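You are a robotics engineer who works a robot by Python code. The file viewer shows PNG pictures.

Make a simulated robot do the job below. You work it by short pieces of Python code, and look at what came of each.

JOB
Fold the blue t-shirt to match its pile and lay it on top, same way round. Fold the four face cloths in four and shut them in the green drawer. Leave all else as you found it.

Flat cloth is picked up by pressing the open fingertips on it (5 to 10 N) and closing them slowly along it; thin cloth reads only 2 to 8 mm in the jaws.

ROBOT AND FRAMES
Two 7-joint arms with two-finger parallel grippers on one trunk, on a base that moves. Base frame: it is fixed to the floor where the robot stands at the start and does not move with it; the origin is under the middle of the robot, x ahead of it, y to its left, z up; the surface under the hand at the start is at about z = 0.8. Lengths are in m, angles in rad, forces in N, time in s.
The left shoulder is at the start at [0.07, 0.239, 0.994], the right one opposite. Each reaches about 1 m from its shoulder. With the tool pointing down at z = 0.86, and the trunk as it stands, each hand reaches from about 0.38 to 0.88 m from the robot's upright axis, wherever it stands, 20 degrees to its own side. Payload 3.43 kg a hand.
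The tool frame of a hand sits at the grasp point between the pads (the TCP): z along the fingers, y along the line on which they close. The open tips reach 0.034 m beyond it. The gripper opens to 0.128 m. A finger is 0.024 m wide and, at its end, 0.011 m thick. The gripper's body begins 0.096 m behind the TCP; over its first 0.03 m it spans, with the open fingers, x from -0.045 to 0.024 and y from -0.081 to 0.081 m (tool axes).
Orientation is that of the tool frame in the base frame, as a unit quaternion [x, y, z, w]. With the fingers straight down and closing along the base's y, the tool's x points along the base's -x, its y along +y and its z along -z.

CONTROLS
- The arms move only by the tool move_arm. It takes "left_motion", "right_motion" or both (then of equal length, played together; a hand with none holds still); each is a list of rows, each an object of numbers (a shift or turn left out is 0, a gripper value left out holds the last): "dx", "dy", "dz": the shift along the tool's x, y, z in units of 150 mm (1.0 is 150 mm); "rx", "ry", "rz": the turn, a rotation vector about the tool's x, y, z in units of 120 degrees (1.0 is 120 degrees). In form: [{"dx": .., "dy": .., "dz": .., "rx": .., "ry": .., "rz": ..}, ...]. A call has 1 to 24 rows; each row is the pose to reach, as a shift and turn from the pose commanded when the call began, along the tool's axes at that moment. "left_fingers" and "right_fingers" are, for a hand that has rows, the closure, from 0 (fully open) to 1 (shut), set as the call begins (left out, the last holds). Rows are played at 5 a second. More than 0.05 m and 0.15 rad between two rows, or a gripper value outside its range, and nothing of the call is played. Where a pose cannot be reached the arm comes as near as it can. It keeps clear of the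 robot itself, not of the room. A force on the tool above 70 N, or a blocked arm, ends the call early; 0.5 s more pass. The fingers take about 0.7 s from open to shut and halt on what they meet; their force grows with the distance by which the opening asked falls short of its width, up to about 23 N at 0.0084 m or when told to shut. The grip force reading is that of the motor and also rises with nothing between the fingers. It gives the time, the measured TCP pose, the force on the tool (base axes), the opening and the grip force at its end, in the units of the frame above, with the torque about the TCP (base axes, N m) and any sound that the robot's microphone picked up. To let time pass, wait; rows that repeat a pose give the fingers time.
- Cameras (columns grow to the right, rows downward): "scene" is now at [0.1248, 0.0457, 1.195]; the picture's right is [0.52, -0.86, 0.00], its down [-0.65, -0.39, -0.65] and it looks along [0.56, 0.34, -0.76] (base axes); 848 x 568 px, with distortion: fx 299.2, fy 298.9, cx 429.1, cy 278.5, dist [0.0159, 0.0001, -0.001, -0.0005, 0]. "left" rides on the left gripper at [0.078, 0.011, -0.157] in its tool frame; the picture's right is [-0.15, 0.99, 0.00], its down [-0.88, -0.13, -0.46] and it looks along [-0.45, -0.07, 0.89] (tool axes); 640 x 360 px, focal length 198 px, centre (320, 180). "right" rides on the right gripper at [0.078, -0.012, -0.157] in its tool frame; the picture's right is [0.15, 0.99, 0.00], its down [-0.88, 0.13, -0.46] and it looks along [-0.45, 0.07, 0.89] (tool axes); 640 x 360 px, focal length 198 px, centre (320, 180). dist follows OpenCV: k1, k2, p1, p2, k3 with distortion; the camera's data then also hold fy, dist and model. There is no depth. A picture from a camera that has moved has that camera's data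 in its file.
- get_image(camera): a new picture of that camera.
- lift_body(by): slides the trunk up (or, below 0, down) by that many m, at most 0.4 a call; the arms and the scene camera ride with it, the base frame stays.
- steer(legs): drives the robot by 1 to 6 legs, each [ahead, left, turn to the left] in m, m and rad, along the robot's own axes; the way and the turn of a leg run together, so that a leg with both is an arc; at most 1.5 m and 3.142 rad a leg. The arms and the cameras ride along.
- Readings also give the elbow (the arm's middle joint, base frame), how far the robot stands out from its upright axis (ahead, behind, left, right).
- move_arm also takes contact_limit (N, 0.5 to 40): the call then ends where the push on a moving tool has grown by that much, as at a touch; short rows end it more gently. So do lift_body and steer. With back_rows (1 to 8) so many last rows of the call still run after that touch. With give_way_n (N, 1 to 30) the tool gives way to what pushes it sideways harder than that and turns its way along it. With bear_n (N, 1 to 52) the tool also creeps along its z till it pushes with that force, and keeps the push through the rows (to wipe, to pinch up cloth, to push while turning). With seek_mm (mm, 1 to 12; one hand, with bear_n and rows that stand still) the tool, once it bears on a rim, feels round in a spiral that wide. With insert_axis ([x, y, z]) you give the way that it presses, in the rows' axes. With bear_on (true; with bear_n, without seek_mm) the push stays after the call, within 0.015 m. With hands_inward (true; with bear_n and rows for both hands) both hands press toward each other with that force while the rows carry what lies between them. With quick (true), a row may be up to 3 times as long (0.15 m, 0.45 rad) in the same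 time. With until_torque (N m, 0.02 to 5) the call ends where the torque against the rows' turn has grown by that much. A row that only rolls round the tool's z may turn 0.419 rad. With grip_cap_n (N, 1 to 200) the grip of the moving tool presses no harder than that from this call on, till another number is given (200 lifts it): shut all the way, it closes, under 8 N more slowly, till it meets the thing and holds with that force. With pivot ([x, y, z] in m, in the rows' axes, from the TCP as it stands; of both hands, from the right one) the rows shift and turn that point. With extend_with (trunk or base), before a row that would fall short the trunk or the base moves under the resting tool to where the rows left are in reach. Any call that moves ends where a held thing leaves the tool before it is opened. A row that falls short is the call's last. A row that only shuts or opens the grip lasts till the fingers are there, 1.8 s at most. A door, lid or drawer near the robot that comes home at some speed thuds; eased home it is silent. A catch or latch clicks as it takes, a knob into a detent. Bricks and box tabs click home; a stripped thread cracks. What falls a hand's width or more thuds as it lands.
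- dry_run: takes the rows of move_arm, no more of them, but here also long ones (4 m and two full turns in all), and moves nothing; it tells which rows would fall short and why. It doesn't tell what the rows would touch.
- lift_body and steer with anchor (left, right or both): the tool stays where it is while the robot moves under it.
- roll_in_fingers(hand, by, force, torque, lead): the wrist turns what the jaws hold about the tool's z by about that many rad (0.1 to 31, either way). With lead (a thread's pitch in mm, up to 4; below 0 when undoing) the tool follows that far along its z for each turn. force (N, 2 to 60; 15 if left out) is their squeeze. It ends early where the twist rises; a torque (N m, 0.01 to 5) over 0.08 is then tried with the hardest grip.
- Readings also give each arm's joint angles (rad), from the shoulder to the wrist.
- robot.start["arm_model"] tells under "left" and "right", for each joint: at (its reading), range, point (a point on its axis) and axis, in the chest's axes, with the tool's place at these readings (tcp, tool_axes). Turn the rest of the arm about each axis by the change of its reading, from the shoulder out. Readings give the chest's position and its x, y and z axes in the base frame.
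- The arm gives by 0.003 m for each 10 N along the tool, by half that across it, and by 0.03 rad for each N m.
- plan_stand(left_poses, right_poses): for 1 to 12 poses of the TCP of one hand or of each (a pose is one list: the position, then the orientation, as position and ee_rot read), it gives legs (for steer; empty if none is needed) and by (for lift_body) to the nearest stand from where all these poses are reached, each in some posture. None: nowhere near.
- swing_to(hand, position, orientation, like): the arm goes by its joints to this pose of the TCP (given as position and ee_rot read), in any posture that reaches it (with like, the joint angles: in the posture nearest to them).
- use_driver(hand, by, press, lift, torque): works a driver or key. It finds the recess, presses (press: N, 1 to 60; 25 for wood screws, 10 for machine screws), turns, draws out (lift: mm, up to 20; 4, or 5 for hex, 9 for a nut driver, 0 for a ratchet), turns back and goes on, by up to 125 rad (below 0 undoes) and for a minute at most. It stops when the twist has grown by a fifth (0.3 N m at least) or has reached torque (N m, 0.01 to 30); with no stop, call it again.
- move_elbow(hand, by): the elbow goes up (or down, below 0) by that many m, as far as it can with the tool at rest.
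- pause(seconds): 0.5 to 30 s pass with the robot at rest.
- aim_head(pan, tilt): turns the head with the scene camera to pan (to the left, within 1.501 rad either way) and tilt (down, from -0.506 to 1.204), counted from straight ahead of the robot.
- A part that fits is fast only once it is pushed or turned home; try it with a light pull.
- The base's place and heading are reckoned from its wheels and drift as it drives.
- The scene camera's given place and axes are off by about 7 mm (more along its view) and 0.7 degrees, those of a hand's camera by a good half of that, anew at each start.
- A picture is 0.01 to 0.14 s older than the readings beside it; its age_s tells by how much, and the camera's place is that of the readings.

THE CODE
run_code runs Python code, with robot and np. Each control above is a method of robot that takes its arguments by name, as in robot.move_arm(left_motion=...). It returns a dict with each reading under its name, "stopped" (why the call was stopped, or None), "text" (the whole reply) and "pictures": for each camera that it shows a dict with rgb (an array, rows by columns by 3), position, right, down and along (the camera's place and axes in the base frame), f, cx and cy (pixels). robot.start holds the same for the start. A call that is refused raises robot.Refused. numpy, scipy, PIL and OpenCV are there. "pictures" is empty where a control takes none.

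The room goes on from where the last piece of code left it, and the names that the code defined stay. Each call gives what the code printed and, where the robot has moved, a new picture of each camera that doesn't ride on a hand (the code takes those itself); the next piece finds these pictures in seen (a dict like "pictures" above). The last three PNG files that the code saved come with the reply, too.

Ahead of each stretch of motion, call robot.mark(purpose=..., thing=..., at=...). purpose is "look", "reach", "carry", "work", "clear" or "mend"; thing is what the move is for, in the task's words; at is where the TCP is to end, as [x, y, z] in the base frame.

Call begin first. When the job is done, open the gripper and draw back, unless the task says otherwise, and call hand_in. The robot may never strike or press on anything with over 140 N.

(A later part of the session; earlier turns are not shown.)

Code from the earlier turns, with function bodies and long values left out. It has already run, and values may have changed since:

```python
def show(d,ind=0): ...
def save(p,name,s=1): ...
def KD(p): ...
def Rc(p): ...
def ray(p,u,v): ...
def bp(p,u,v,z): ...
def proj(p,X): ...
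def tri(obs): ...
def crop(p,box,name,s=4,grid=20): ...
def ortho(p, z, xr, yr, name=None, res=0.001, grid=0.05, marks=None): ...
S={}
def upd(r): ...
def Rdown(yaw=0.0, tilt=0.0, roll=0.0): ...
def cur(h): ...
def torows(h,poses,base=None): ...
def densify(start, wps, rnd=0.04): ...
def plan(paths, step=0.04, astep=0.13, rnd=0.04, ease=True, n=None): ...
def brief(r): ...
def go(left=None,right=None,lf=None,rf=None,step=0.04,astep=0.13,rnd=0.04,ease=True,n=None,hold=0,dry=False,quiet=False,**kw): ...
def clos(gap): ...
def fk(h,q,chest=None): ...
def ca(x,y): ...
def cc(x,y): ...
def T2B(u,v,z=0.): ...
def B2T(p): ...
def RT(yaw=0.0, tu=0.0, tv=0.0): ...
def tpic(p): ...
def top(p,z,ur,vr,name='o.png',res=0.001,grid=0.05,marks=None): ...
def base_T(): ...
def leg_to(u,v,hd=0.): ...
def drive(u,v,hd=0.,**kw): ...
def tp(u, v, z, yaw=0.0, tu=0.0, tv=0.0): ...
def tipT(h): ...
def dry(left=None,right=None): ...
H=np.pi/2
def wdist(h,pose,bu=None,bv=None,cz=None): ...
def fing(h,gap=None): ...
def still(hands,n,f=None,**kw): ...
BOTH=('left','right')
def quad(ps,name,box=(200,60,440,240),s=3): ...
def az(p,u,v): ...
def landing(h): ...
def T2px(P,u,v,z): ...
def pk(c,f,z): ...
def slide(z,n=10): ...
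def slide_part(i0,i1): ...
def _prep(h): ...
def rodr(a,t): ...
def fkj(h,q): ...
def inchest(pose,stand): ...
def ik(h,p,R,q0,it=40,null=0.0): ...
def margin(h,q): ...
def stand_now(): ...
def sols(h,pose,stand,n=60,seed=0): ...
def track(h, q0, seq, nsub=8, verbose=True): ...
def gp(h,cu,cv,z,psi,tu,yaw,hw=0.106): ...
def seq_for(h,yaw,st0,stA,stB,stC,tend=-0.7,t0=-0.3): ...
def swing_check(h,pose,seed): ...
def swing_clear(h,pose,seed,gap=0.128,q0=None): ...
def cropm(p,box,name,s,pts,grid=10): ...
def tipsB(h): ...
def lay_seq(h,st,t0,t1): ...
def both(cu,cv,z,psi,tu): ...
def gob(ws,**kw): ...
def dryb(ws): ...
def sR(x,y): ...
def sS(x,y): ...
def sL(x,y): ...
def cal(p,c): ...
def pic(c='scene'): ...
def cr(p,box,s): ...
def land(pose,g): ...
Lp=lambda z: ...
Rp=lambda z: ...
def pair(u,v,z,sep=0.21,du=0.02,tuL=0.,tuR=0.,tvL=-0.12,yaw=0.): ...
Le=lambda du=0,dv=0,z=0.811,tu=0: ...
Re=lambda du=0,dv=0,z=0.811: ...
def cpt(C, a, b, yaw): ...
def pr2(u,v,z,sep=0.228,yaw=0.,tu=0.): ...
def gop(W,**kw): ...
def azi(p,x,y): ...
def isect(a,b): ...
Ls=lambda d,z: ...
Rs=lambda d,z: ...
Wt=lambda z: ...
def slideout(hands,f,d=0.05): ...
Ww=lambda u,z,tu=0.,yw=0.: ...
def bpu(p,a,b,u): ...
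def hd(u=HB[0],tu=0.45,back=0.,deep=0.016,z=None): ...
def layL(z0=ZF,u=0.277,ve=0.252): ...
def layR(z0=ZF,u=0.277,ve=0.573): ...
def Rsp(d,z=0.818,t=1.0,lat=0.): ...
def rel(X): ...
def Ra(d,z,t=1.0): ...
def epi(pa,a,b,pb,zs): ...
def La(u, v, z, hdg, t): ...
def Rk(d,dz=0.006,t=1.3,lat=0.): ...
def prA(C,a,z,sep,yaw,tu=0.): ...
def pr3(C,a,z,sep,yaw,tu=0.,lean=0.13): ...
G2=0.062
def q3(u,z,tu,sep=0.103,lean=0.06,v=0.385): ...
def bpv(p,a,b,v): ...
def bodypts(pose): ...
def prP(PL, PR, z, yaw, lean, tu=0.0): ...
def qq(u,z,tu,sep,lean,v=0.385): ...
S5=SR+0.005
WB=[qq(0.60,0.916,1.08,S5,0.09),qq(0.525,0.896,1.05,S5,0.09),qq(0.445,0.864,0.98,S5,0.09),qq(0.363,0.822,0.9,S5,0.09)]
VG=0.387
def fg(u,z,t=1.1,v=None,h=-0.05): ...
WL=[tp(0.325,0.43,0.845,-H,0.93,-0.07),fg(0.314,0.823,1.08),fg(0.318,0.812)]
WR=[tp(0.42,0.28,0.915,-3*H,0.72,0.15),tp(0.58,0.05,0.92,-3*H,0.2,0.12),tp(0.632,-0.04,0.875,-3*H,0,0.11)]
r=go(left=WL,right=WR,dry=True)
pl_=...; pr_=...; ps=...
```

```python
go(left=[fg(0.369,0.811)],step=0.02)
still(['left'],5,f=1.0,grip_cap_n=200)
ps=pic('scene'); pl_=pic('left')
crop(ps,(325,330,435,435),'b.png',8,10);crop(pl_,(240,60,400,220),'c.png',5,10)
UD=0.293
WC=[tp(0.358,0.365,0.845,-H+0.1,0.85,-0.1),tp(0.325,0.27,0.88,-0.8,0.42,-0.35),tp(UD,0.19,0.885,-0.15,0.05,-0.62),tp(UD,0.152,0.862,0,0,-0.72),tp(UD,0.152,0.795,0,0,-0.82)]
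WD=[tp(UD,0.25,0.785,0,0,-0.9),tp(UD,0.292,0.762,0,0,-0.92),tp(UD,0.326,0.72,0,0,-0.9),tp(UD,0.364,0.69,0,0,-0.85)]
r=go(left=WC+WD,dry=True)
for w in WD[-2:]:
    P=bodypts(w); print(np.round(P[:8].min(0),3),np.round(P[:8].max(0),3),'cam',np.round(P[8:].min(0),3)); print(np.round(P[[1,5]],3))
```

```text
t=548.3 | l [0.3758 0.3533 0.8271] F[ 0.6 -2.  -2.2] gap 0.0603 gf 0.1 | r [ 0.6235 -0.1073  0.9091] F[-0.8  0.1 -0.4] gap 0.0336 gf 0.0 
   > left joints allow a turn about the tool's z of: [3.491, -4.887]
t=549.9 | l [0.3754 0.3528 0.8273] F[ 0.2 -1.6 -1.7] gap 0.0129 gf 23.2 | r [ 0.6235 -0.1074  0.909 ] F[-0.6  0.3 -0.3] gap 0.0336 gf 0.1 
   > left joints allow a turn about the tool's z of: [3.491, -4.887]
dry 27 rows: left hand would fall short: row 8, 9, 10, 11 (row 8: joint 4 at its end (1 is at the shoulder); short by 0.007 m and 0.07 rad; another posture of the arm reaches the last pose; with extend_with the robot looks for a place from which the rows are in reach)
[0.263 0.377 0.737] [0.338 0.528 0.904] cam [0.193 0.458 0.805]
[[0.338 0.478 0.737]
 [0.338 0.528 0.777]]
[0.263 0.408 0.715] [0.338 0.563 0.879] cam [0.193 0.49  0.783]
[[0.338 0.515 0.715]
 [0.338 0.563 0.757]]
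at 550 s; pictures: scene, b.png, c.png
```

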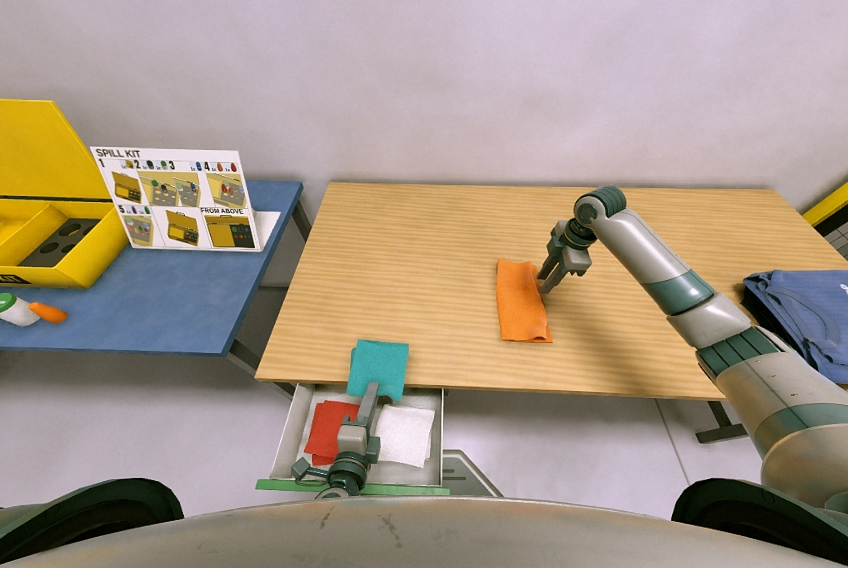

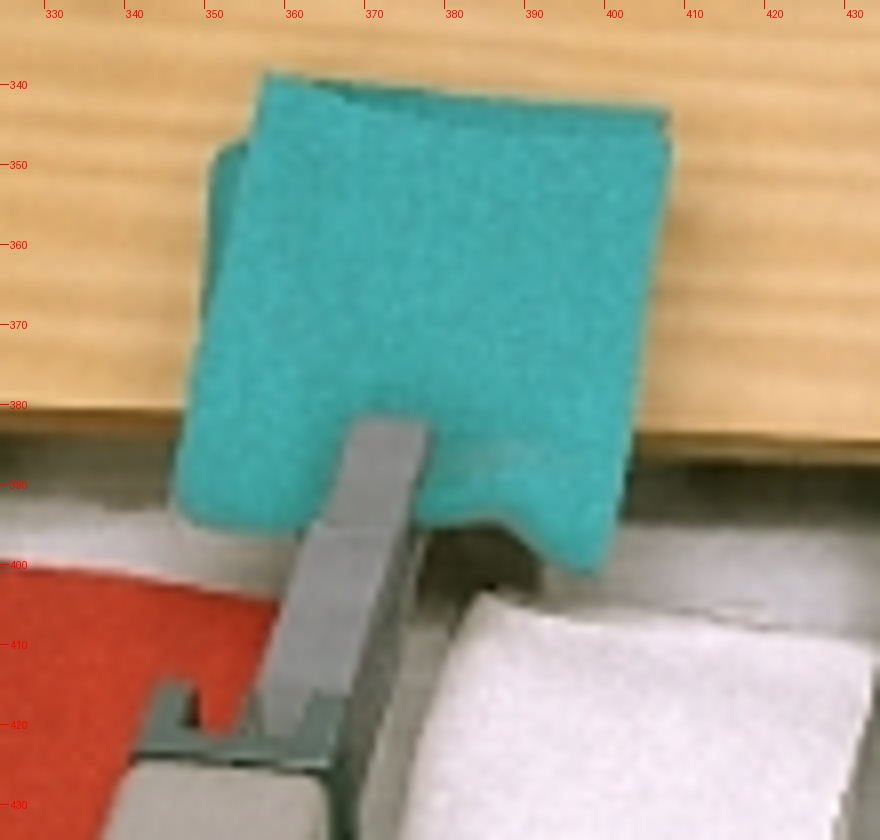

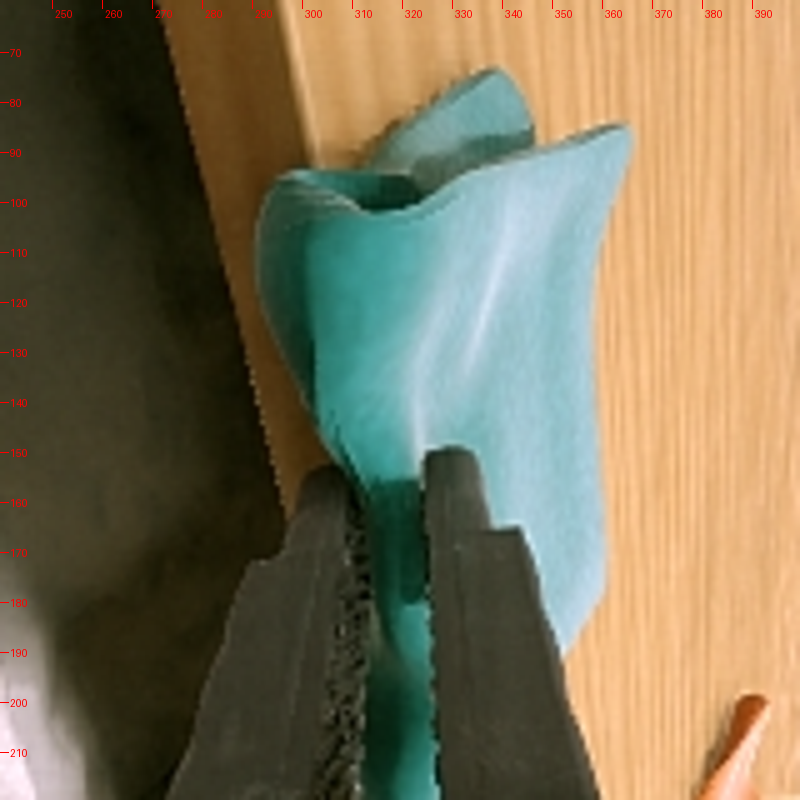

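```python
WC=[tp(0.358,0.365,0.84,-H+0.1,0.85,0.0),tp(0.33,0.255,0.865,-0.85,0.35,-0.15),tp(UD,0.185,0.878,-0.15,0.03,-0.55),tp(UD,0.15,0.858,0,0,-0.72),tp(UD,0.15,0.795,0,0,-0.82)]
r=go(left=WC+WD,dry=True)
if 'every row' in r['text']:
    robot.mark(purpose="carry",thing="teal face cloth",at=[float(x) for x in WD[-1][0]])
    go(left=WC+WD[:1],step=0.033,rnd=0.03)
    ps=pic('scene'); pl_=pic('left')
    crop(ps,(370,370,510,500),'a.png',7,10);crop(pl_,(220,40,420,240),'b.png',5,10)
```

```text
dry 27 rows: every row is in reach
t=555.3 | l [0.3197 0.2457 0.8061] F[-2.3 -0.6 -2.8] gap 0.0096 gf 22.9 | r [ 0.6235 -0.1079  0.9088] F[-1.  -0.3 -0.1] gap 0.0336 gf 0.1 
   > left joints allow a turn about the tool's z of: [6.109, -1.047]
at 556 s; pictures: scene, a.png, b.png
```

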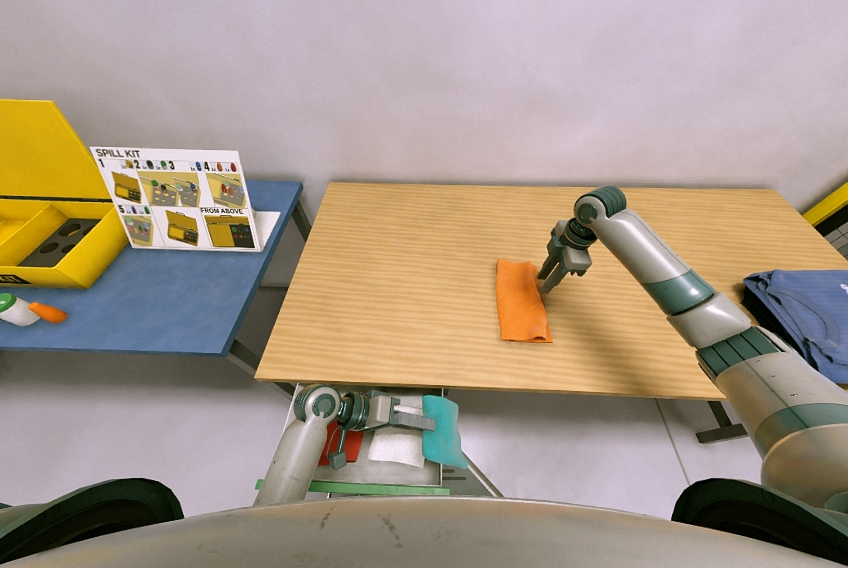

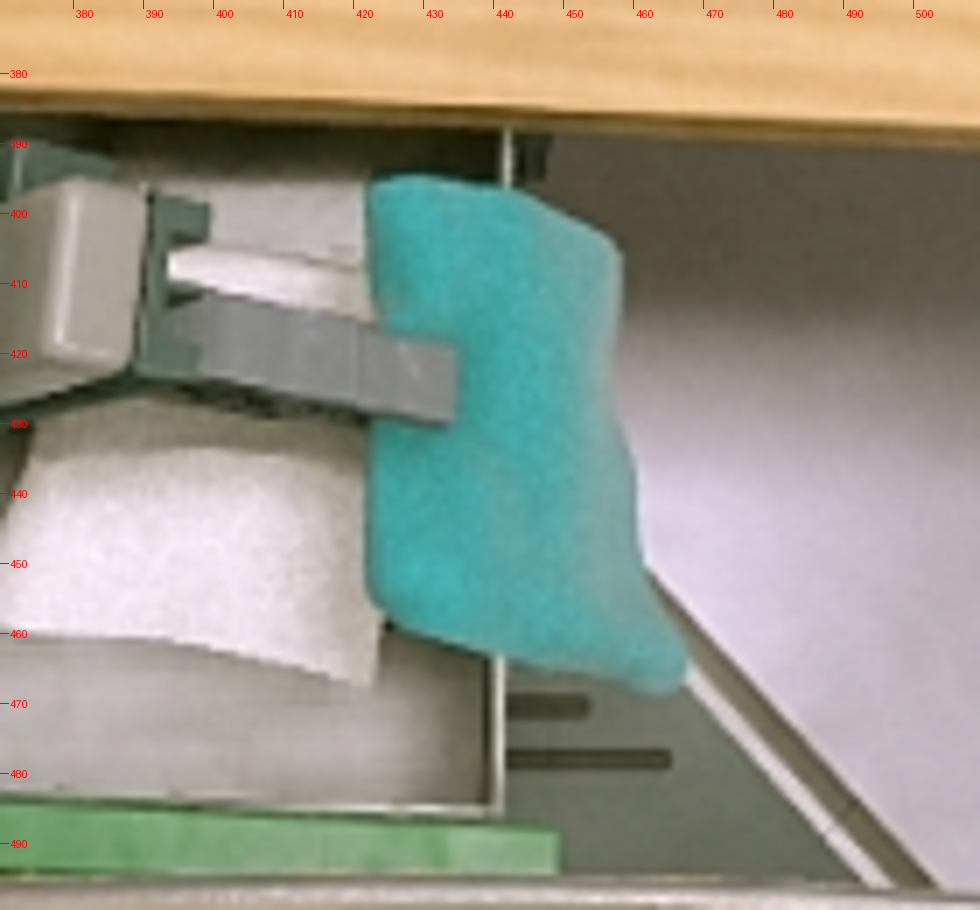

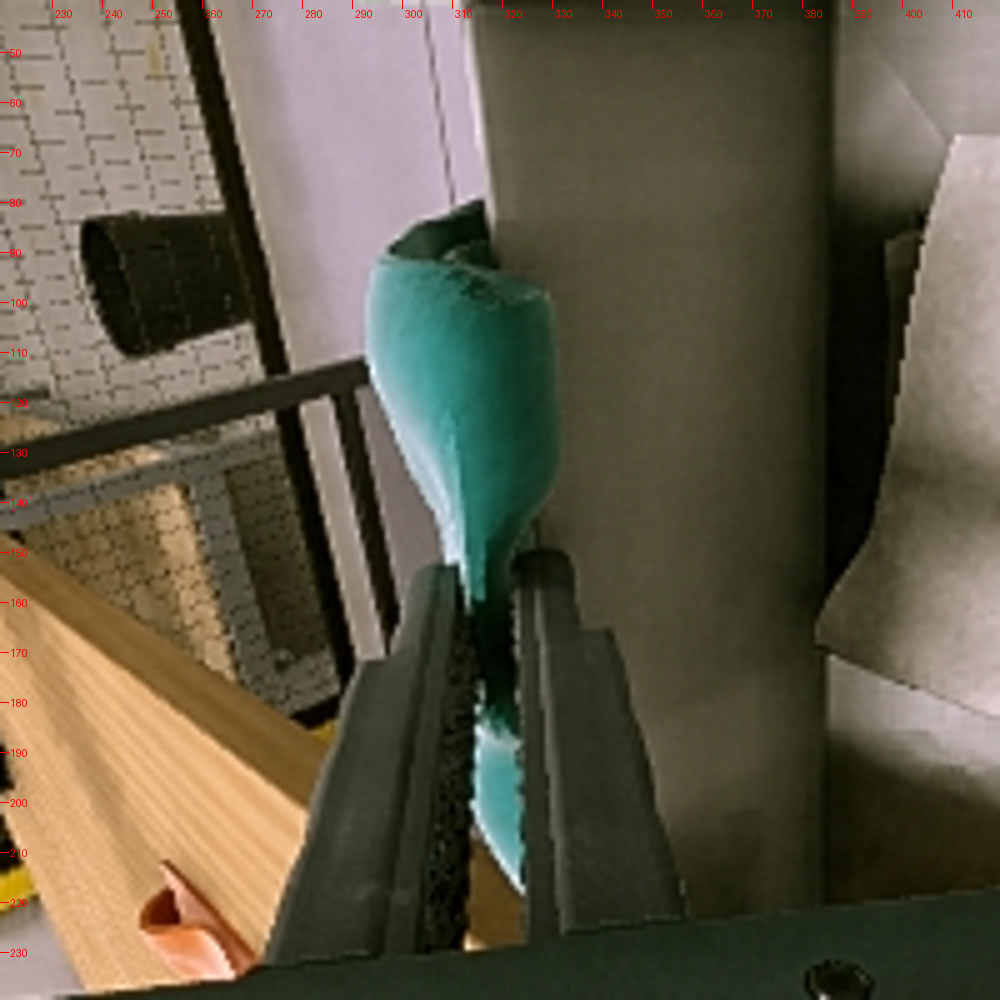

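```python
go(left=WD[1:],step=0.022,rnd=0.02)
ps=pic('scene'); pl_=pic('left')
crop(ps,(330,370,470,500),'a.png',7,10);crop(pl_,(220,40,420,240),'b.png',5,10)
```

```text
t=558.8 | l [0.3303 0.3583 0.7117] F[-2.1 -0.5 -1.9] gap 0.0096 gf 22.8 | r [ 0.6235 -0.1076  0.909 ] F[-0.6 -0.3  0. ] gap 0.0336 gf 0.1 
   > left joints allow a turn about the tool's z of: [3.142, -2.443]
at 559 s; pictures: scene, a.png, b.png
```

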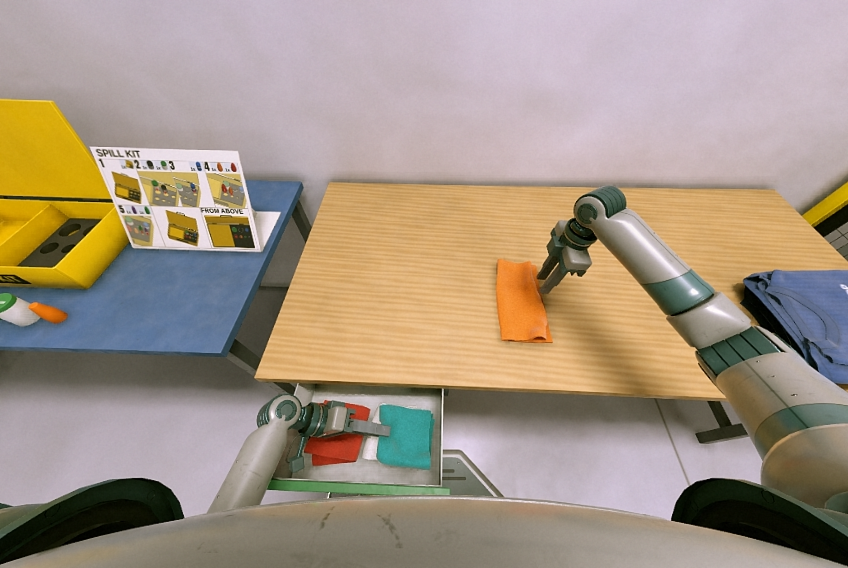

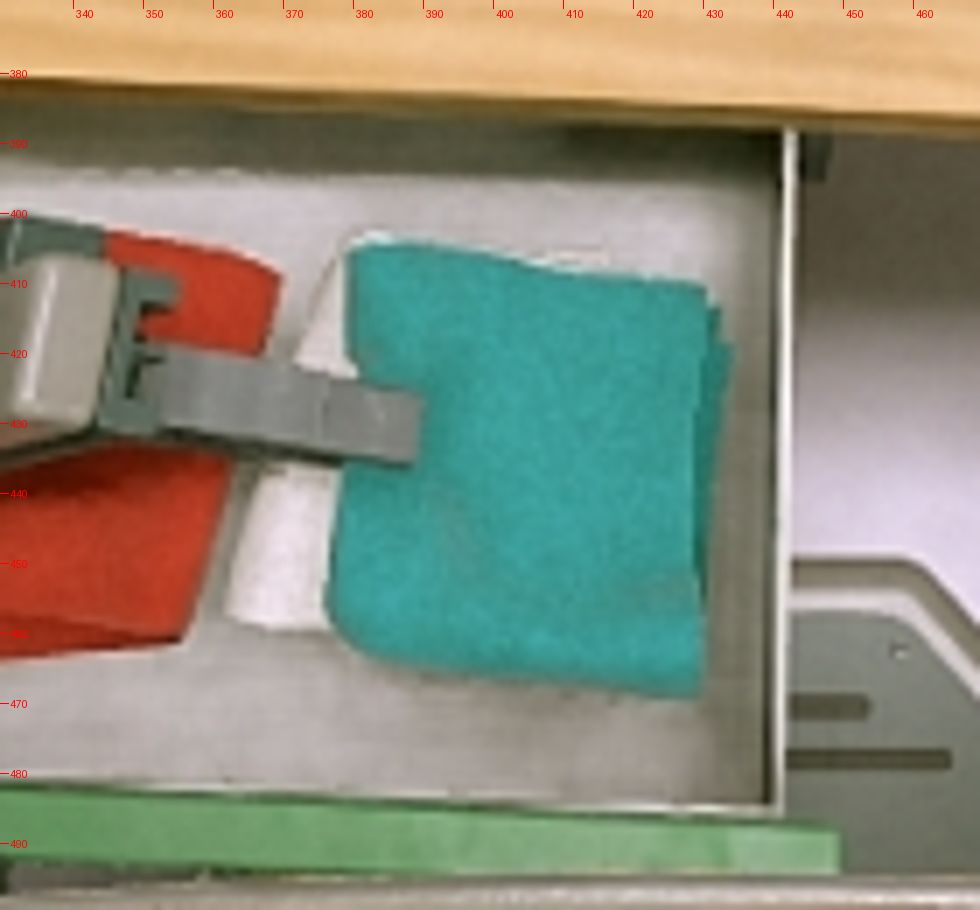

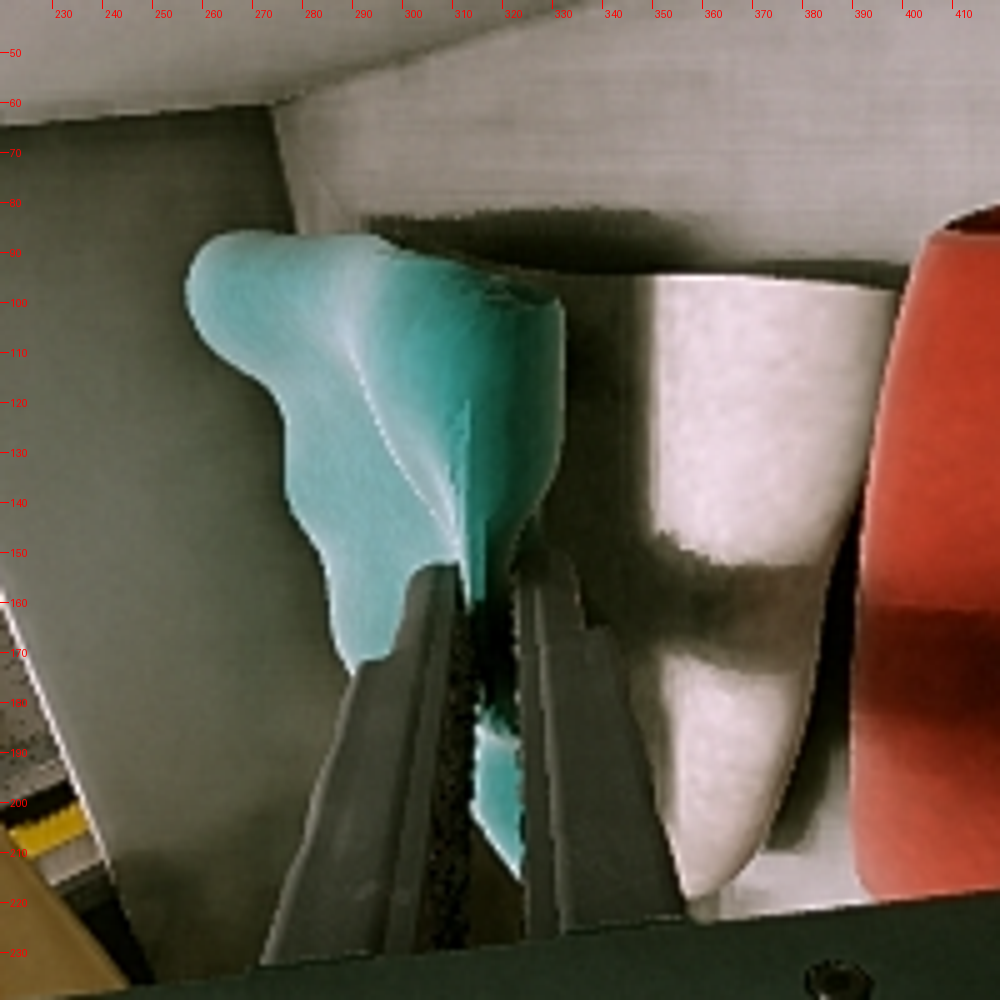

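```python
robot.mark(purpose="clear",thing="teal face cloth",at=[float(x) for x in tp(UD,0.394,0.716,0,0,-0.85)[0]])
slideout(['left'],clos(0.028),0.04)
ps=pic('scene'); pl_=pic('left')
crop(ps,(330,370,470,500),'a.png',7,10);crop(pl_,(220,40,420,240),'b.png',5,10)
CO2=(0.630,0.005); YO2=-0.005; SEPO=0.090
WL=[tp(0.298,0.40,0.785,-0.1,0,-0.55),tp(0.345,0.36,0.86,-0.45,0.1,-0.1),tp(0.54,0.16,0.89,-1.2,0.1,-0.11),pr3(CO2,0,0.85,SEPO,YO2,0,0.13)[0]]
WR=[cur('right')]*2+[tp(0.631,-0.04,0.868,-3*H,0,0.12),pr3(CO2,0,0.85,SEPO,YO2,0,0.13)[1]]
r=go(left=WL,right=WR,dry=True)
```

```text
t=560.4 | l [0.3331 0.3883 0.7377] F[-0.8  0.1 -2.9] gap 0.0276 gf 0.0 | r [ 0.6235 -0.1074  0.909 ] F[-0.9  0.  -0.2] gap 0.0336 gf 0.2 
   > left joints allow a turn about the tool's z of: [3.142, -2.967]
dry 19 rows: every row is in reach
at 560 s; pictures: scene, a.png, b.png
```

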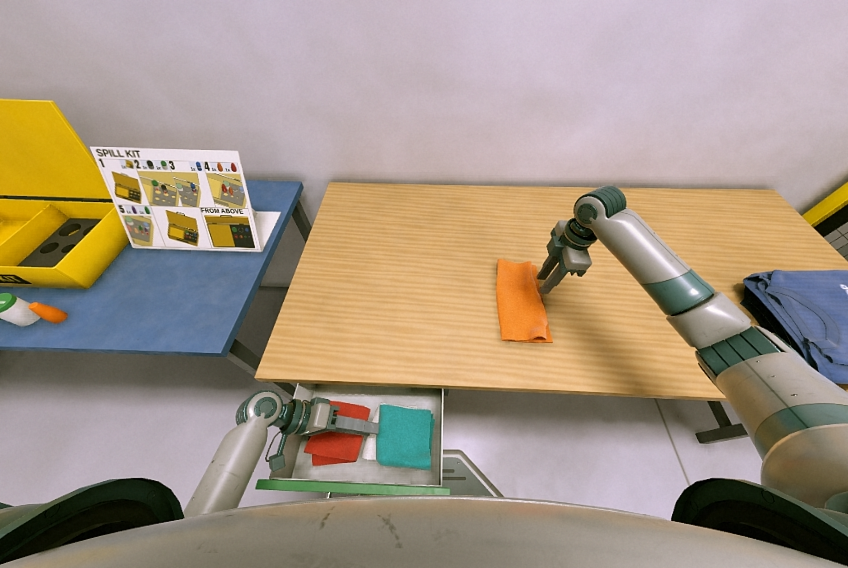

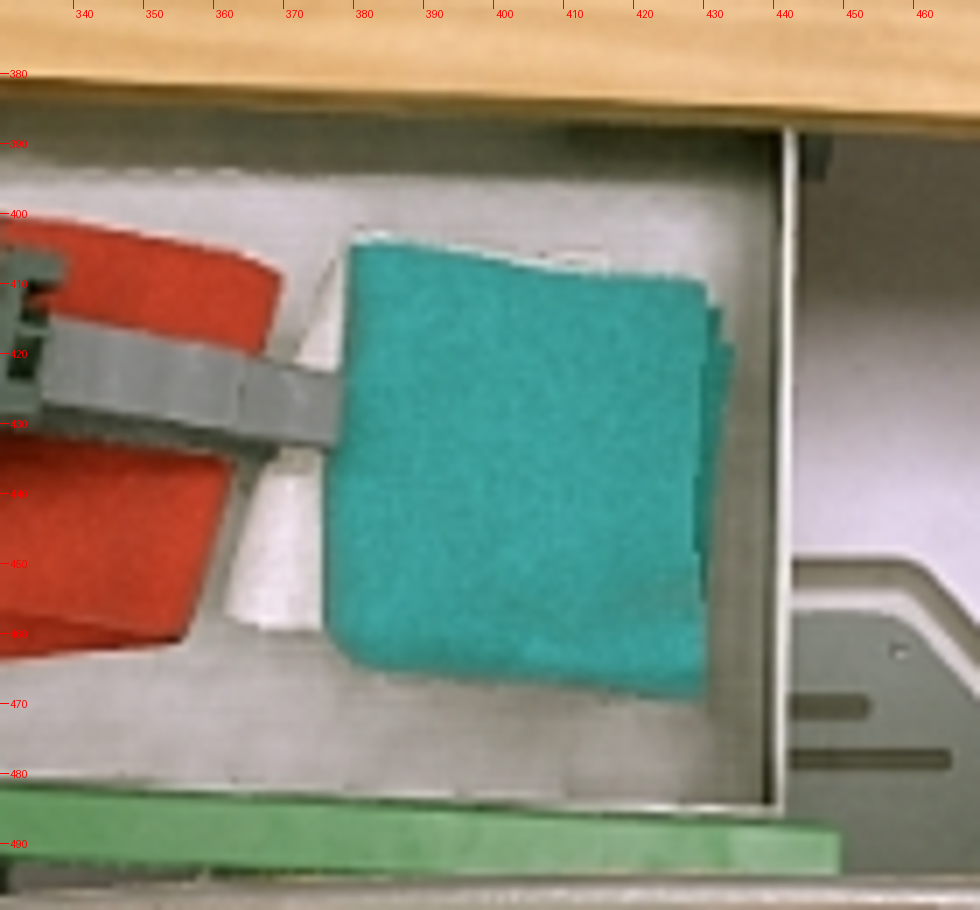

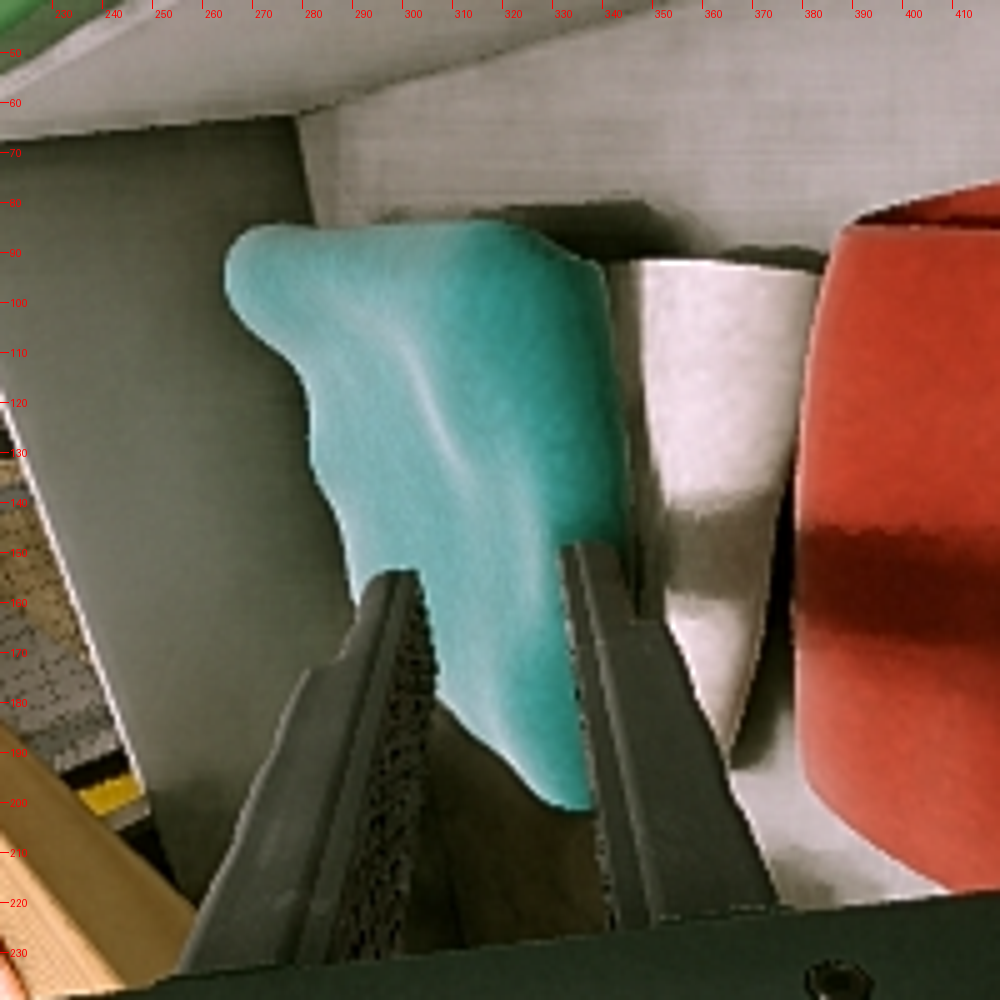

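```python
LO=0.15
PLo=(0.630,0.049); PRo0=(0.6296,-0.024); PRo1=(0.6295,-0.037)
P1=prP((0.630,0.055),PRo0,0.85,YO2,LO); Pd=prP(PLo,PRo1,0.81,YO2,LO)
WL[-1]=P1[0]; WR[-1]=P1[1]
r=go(left=WL+[Pd[0]],right=WR+[Pd[1]],dry=True)
if 'every row' in r['text']:
    robot.mark(purpose="reach",thing="orange face cloth",at=[float(x) for x in Pd[0][0]])
    go(left=WL,right=WR,lf=clos(G2),rf=clos(G2))
    ps=pic('scene'); pl_=pic('left'); pr_=pic('right')
    mk=land(Pd[0],G2)+land(Pd[1],G2)
    crop(ps,(270,370,470,500),'a.png',5,10)
    top(pl_,0.806,(0.46,0.80),(-0.14,0.14),'b.png',0.0004,marks=mk); top(pr_,0.806,(0.46,0.80),(-0.14,0.14),'c.png',0.0004,marks=mk)
```

```text
dry 20 rows: every row is in reach
t=564.9 | l [ 0.632  -0.004   0.8846] F[ 0.1  0.8 -0.8] gap 0.0615 gf 0.3 | r [ 0.6238 -0.092   0.8838] F[-1.  -0.3  0.1] gap 0.0615 gf 0.0 
   > left joints allow a turn about the tool's z of: [2.618, -3.142]
   > right joints allow a turn about the tool's z of: [4.363, -2.094]
at 565 s; pictures: scene, a.png, b.png, c.png
```

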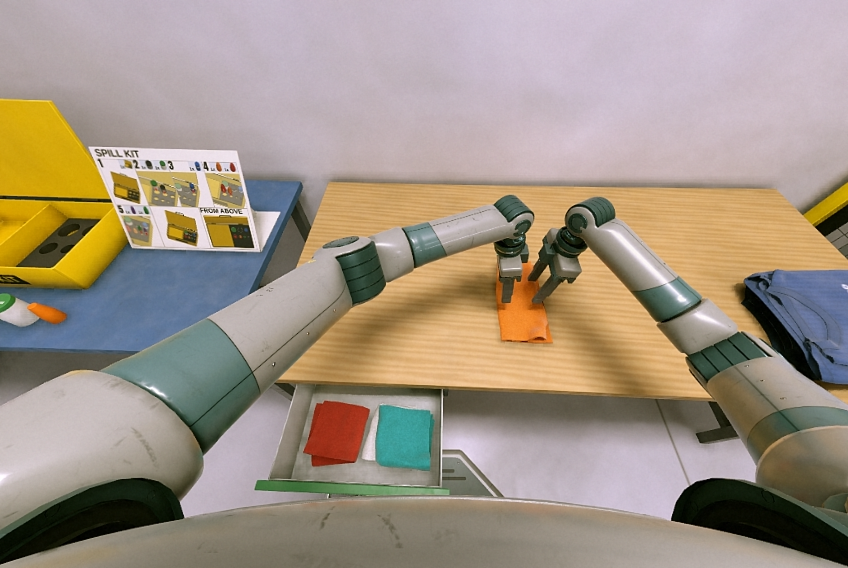

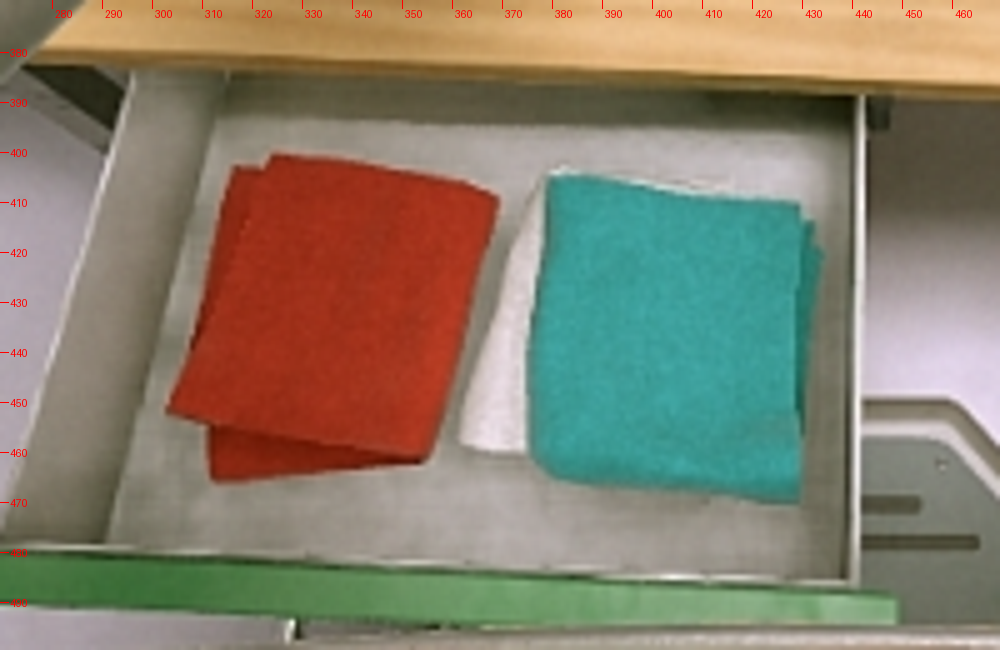

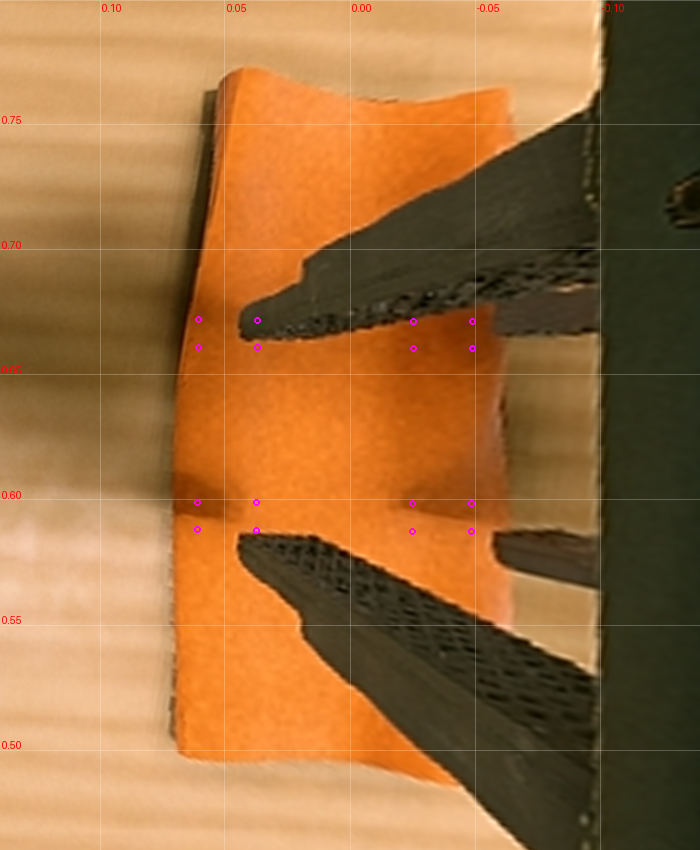

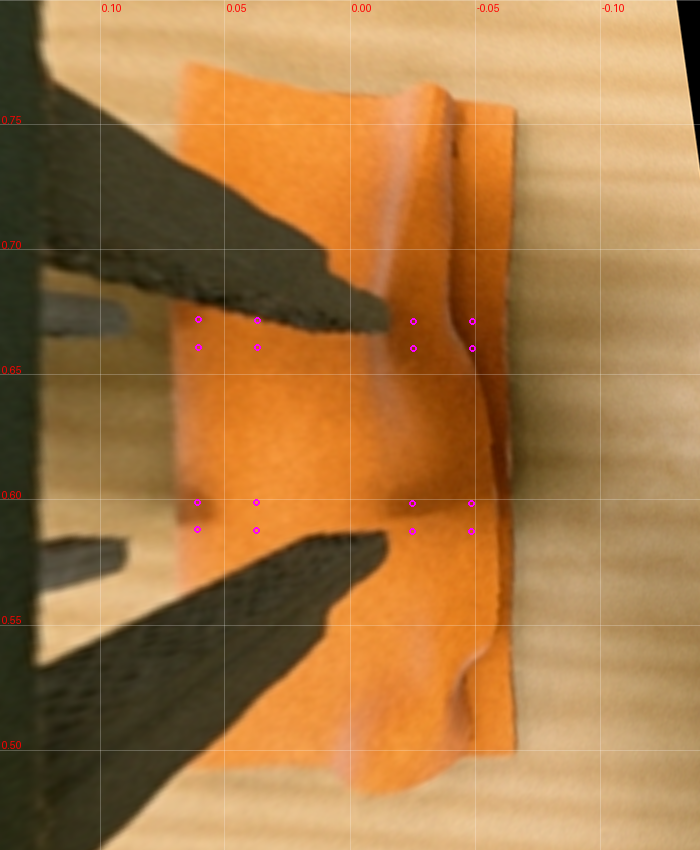

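```python
YO2=-0.02
PLo=(0.6315,0.046); PRo1=(0.630,-0.037)
gop([prP(PLo,(0.630,-0.026),(0.826,0.83),YO2,LO),prP(PLo,PRo1,(0.811,0.811),YO2,LO)],step=0.013,rnd=0.005)
robot.mark(purpose="work",thing="orange face cloth",at=[float(x) for x in prP(PLo,PRo1,0.808,YO2,LO)[0][0]])
still(BOTH,3,bear_n=8)
print(tipT('left'),tipT('right'))
pl_=pic('left'); pr_=pic('right')
top(pl_,0.806,(0.46,0.80),(-0.14,0.14),'b.png',0.0004); top(pr_,0.806,(0.46,0.80),(-0.14,0.14),'c.png',0.0004)
```

```text
t=566.5 | l [ 0.6336 -0.0126  0.8444] F[0.2 0.3 0.4] gap 0.0615 gf 0.1 | r [ 0.6222 -0.1039  0.8451] F[-0.7  1.3  2.6] gap 0.0615 gf 0.1 
   > left joints allow a turn about the tool's z of: [2.443, -2.793]
   > right joints allow a turn about the tool's z of: [5.061, -2.094]
t=567.3 | l [ 0.6338 -0.0132  0.8413] F[-1.1  1.5  8.3] gap 0.0615 gf 0.0 | r [ 0.6223 -0.1041  0.8439] F[-0.8  1.3  5. ] gap 0.0615 gf 0.0 
   > left joints allow a turn about the tool's z of: [2.443, -2.618]
   > right joints allow a turn about the tool's z of: [5.061, -2.094]
[0.6318 0.0449 0.8077] [ 0.6299 -0.0362  0.8103]
at 567 s; pictures: scene, b.png, c.png
```

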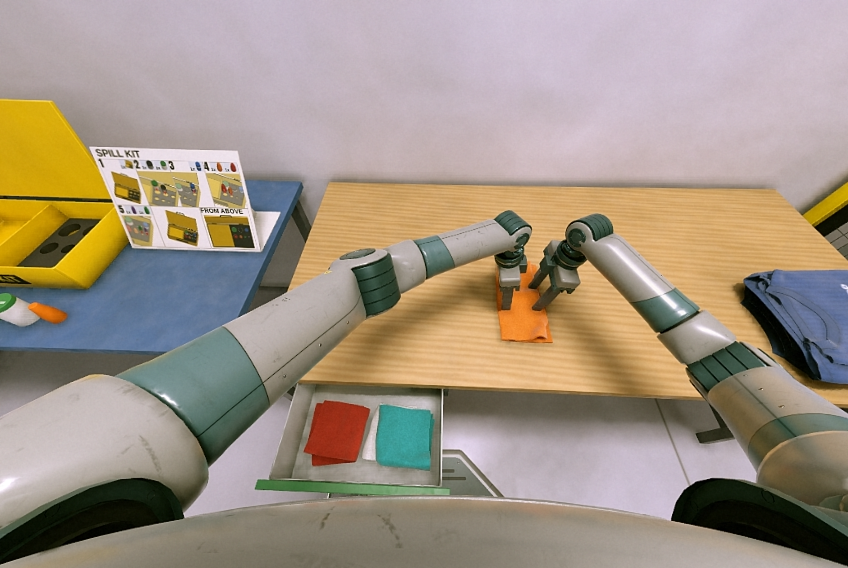

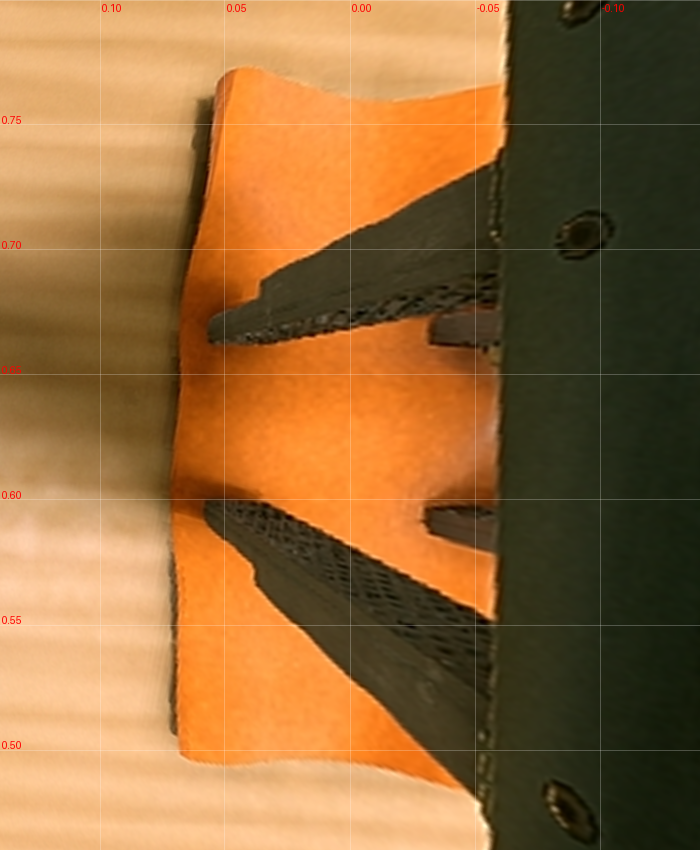

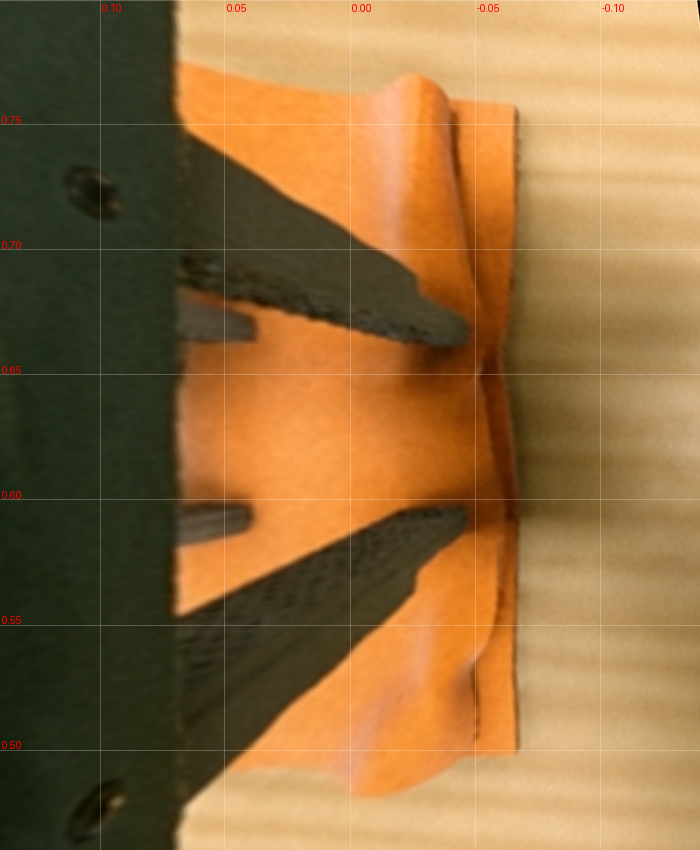

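```python
still(BOTH,6,f=1.0,bear_n=8,grip_cap_n=7)
print(tipT('left'),tipT('right'))
ps=pic('scene'); pl_=pic('left'); pr_=pic('right')
crop(pl_,(200,90,440,220),'b.png',5,20); crop(pr_,(200,90,440,220),'c.png',5,20)
```

```text
t=573.5 | l [ 0.6337 -0.0144  0.8415] F[ 0.6 -0.9  8.4] gap 0.0135 gf 5.3 | r [ 0.6231 -0.1042  0.8433] F[1.  2.2 7.9] gap 0.0171 gf 5.0 
   > left joints allow a turn about the tool's z of: [2.443, -2.618]
   > right joints allow a turn about the tool's z of: [5.061, -2.094]
[0.6321 0.0439 0.8079] [ 0.6308 -0.036   0.8097]
at 574 s; pictures: scene, b.png, c.png
```

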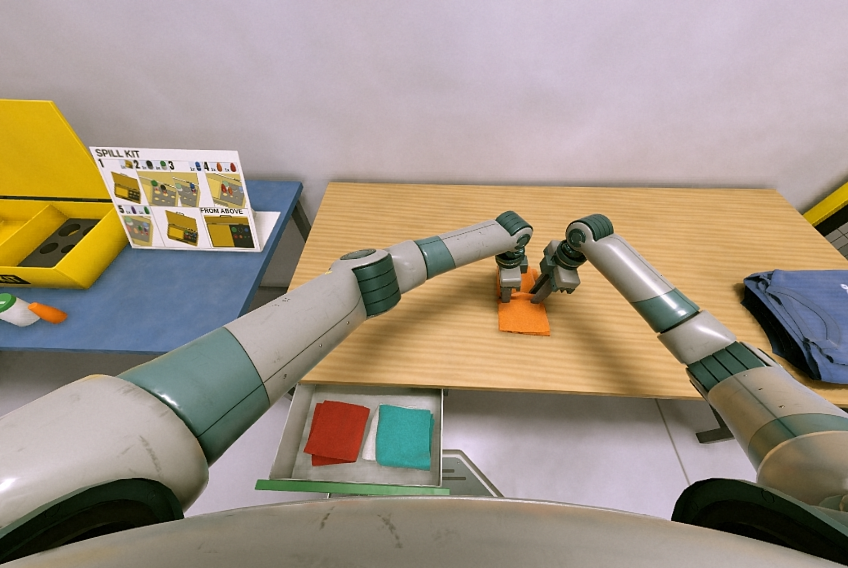

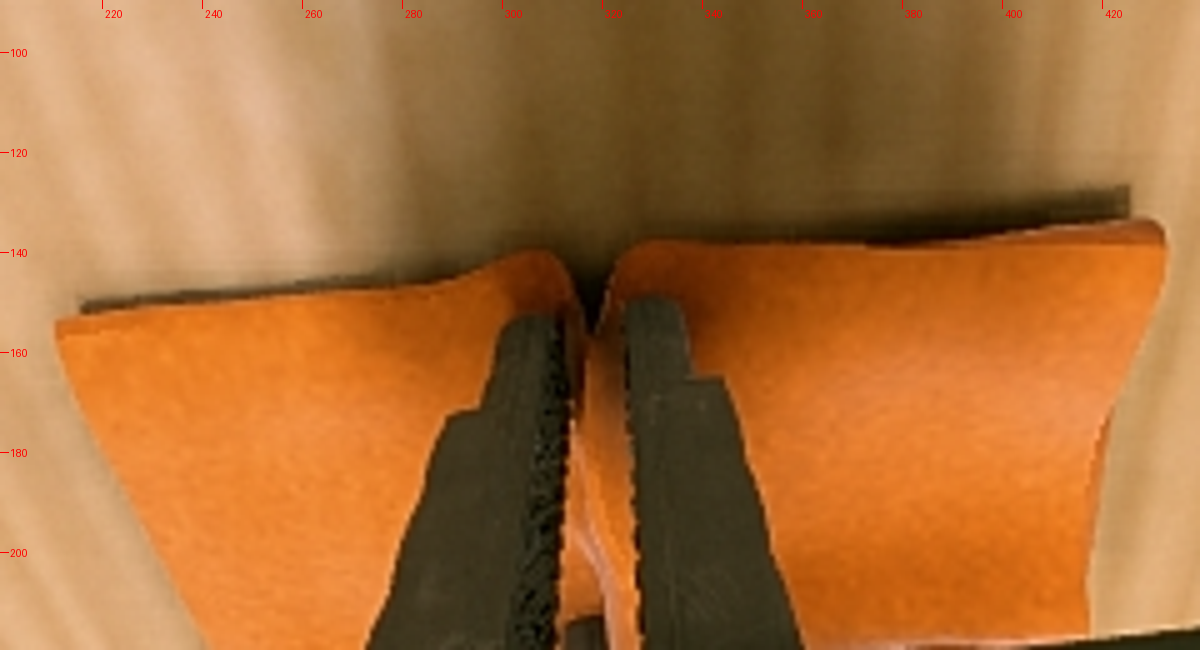

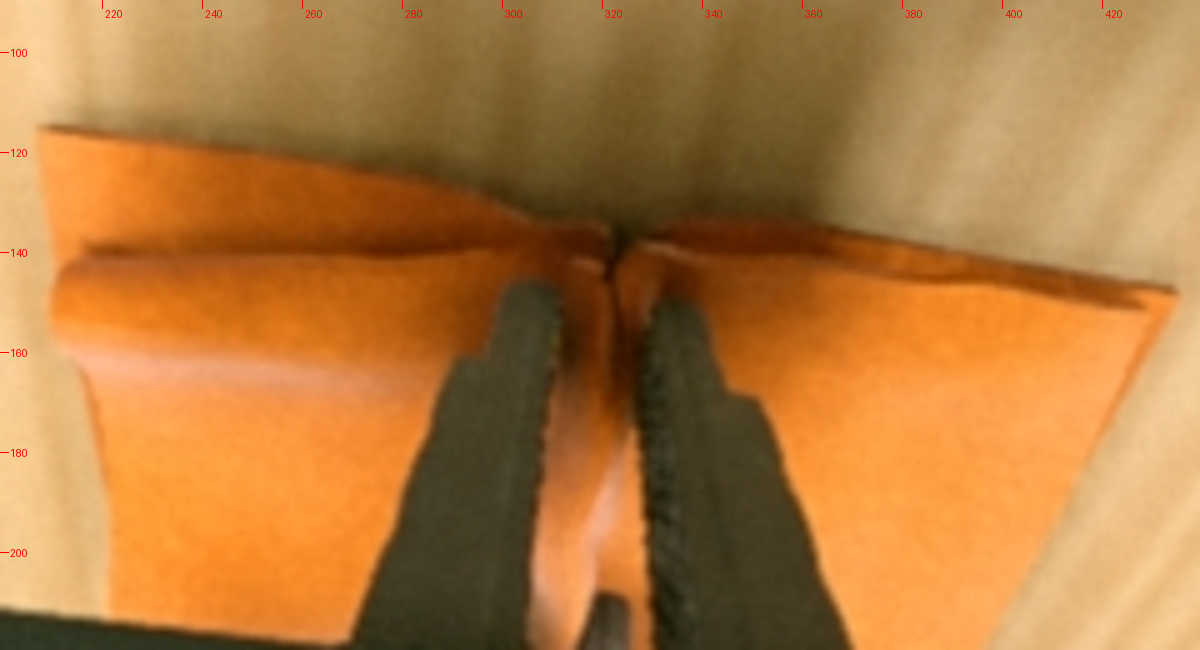

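```python
still(BOTH,3,f=1.0,bear_n=8,grip_cap_n=200)
a,b=tipT('left'),tipT('right'); CR=(a[:2]+b[:2])/2; SR=np.linalg.norm(a[:2]-b[:2]); print(CR,SR)
S5=SR+0.005
WA=[pr3(CR,0,0.87,SR+0.001,YO2,0,LO),pr3(CR+[0.0,0.015],0,0.948,SR+0.003,0,0.05,LO-0.005),qq(0.64,0.95,0.5,S5,0.14,0.21),qq(0.645,0.936,1.03,S5,0.14,0.385)]
WB=[qq(0.60,0.916,1.08,S5,0.14),qq(0.525,0.896,1.05,S5,0.14),qq(0.445,0.864,0.98,S5,0.14),qq(0.363,0.822,0.9,S5,0.14)]
r=gop(WA,dry=True); r2=gop(WA+WB,dry=True)
if 'every row' in r['text'] and 'every row' in r2['text'] and S['left_finger_gap']>0.004 and S['right_finger_gap']>0.0065:
    robot.mark(purpose="work",thing="orange face cloth",at=[float(x) for x in WB[-1][0][0]])
    gop(WA,lf=1,rf=1,step=0.03)
    ps=pic('scene'); pl_=pic('left'); pr_=pic('right')
    crop(ps,(300,220,460,360),'a.png',6,20);crop(pl_,(200,60,400,220),'b.png',5,20); crop(pr_,(240,60,440,220),'c.png',5,20)
```

```text
t=574.7 | l [ 0.6339 -0.0142  0.8417] F[-0.5 -0.8  7.4] gap 0.0090 gf 22.7 | r [ 0.6223 -0.1039  0.8439] F[-1.2  1.5  8.5] gap 0.0090 gf 23.1 
   > left joints allow a turn about the tool's z of: [2.443, -2.618]
   > right joints allow a turn about the tool's z of: [5.061, -2.094]
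[0.631 0.004] 0.0798287095489177
dry 14 rows: every row is in reach
dry 21 rows: every row is in reach
t=579.3 | l [0.6558 0.3701 0.9515] F[-0.3 -4.7 -2.1] gap 0.0075 gf 20.2 | r [0.6481 0.2766 0.9481] F[-0.5  2.4 -2.5] gap 0.0084 gf 20.0 
   > left joints allow a turn about the tool's z of: [3.84, -4.538]
   > right joints allow a turn about the tool's z of: [1.571, -4.014]
at 579 s; pictures: scene, a.png, b.png, c.png
```

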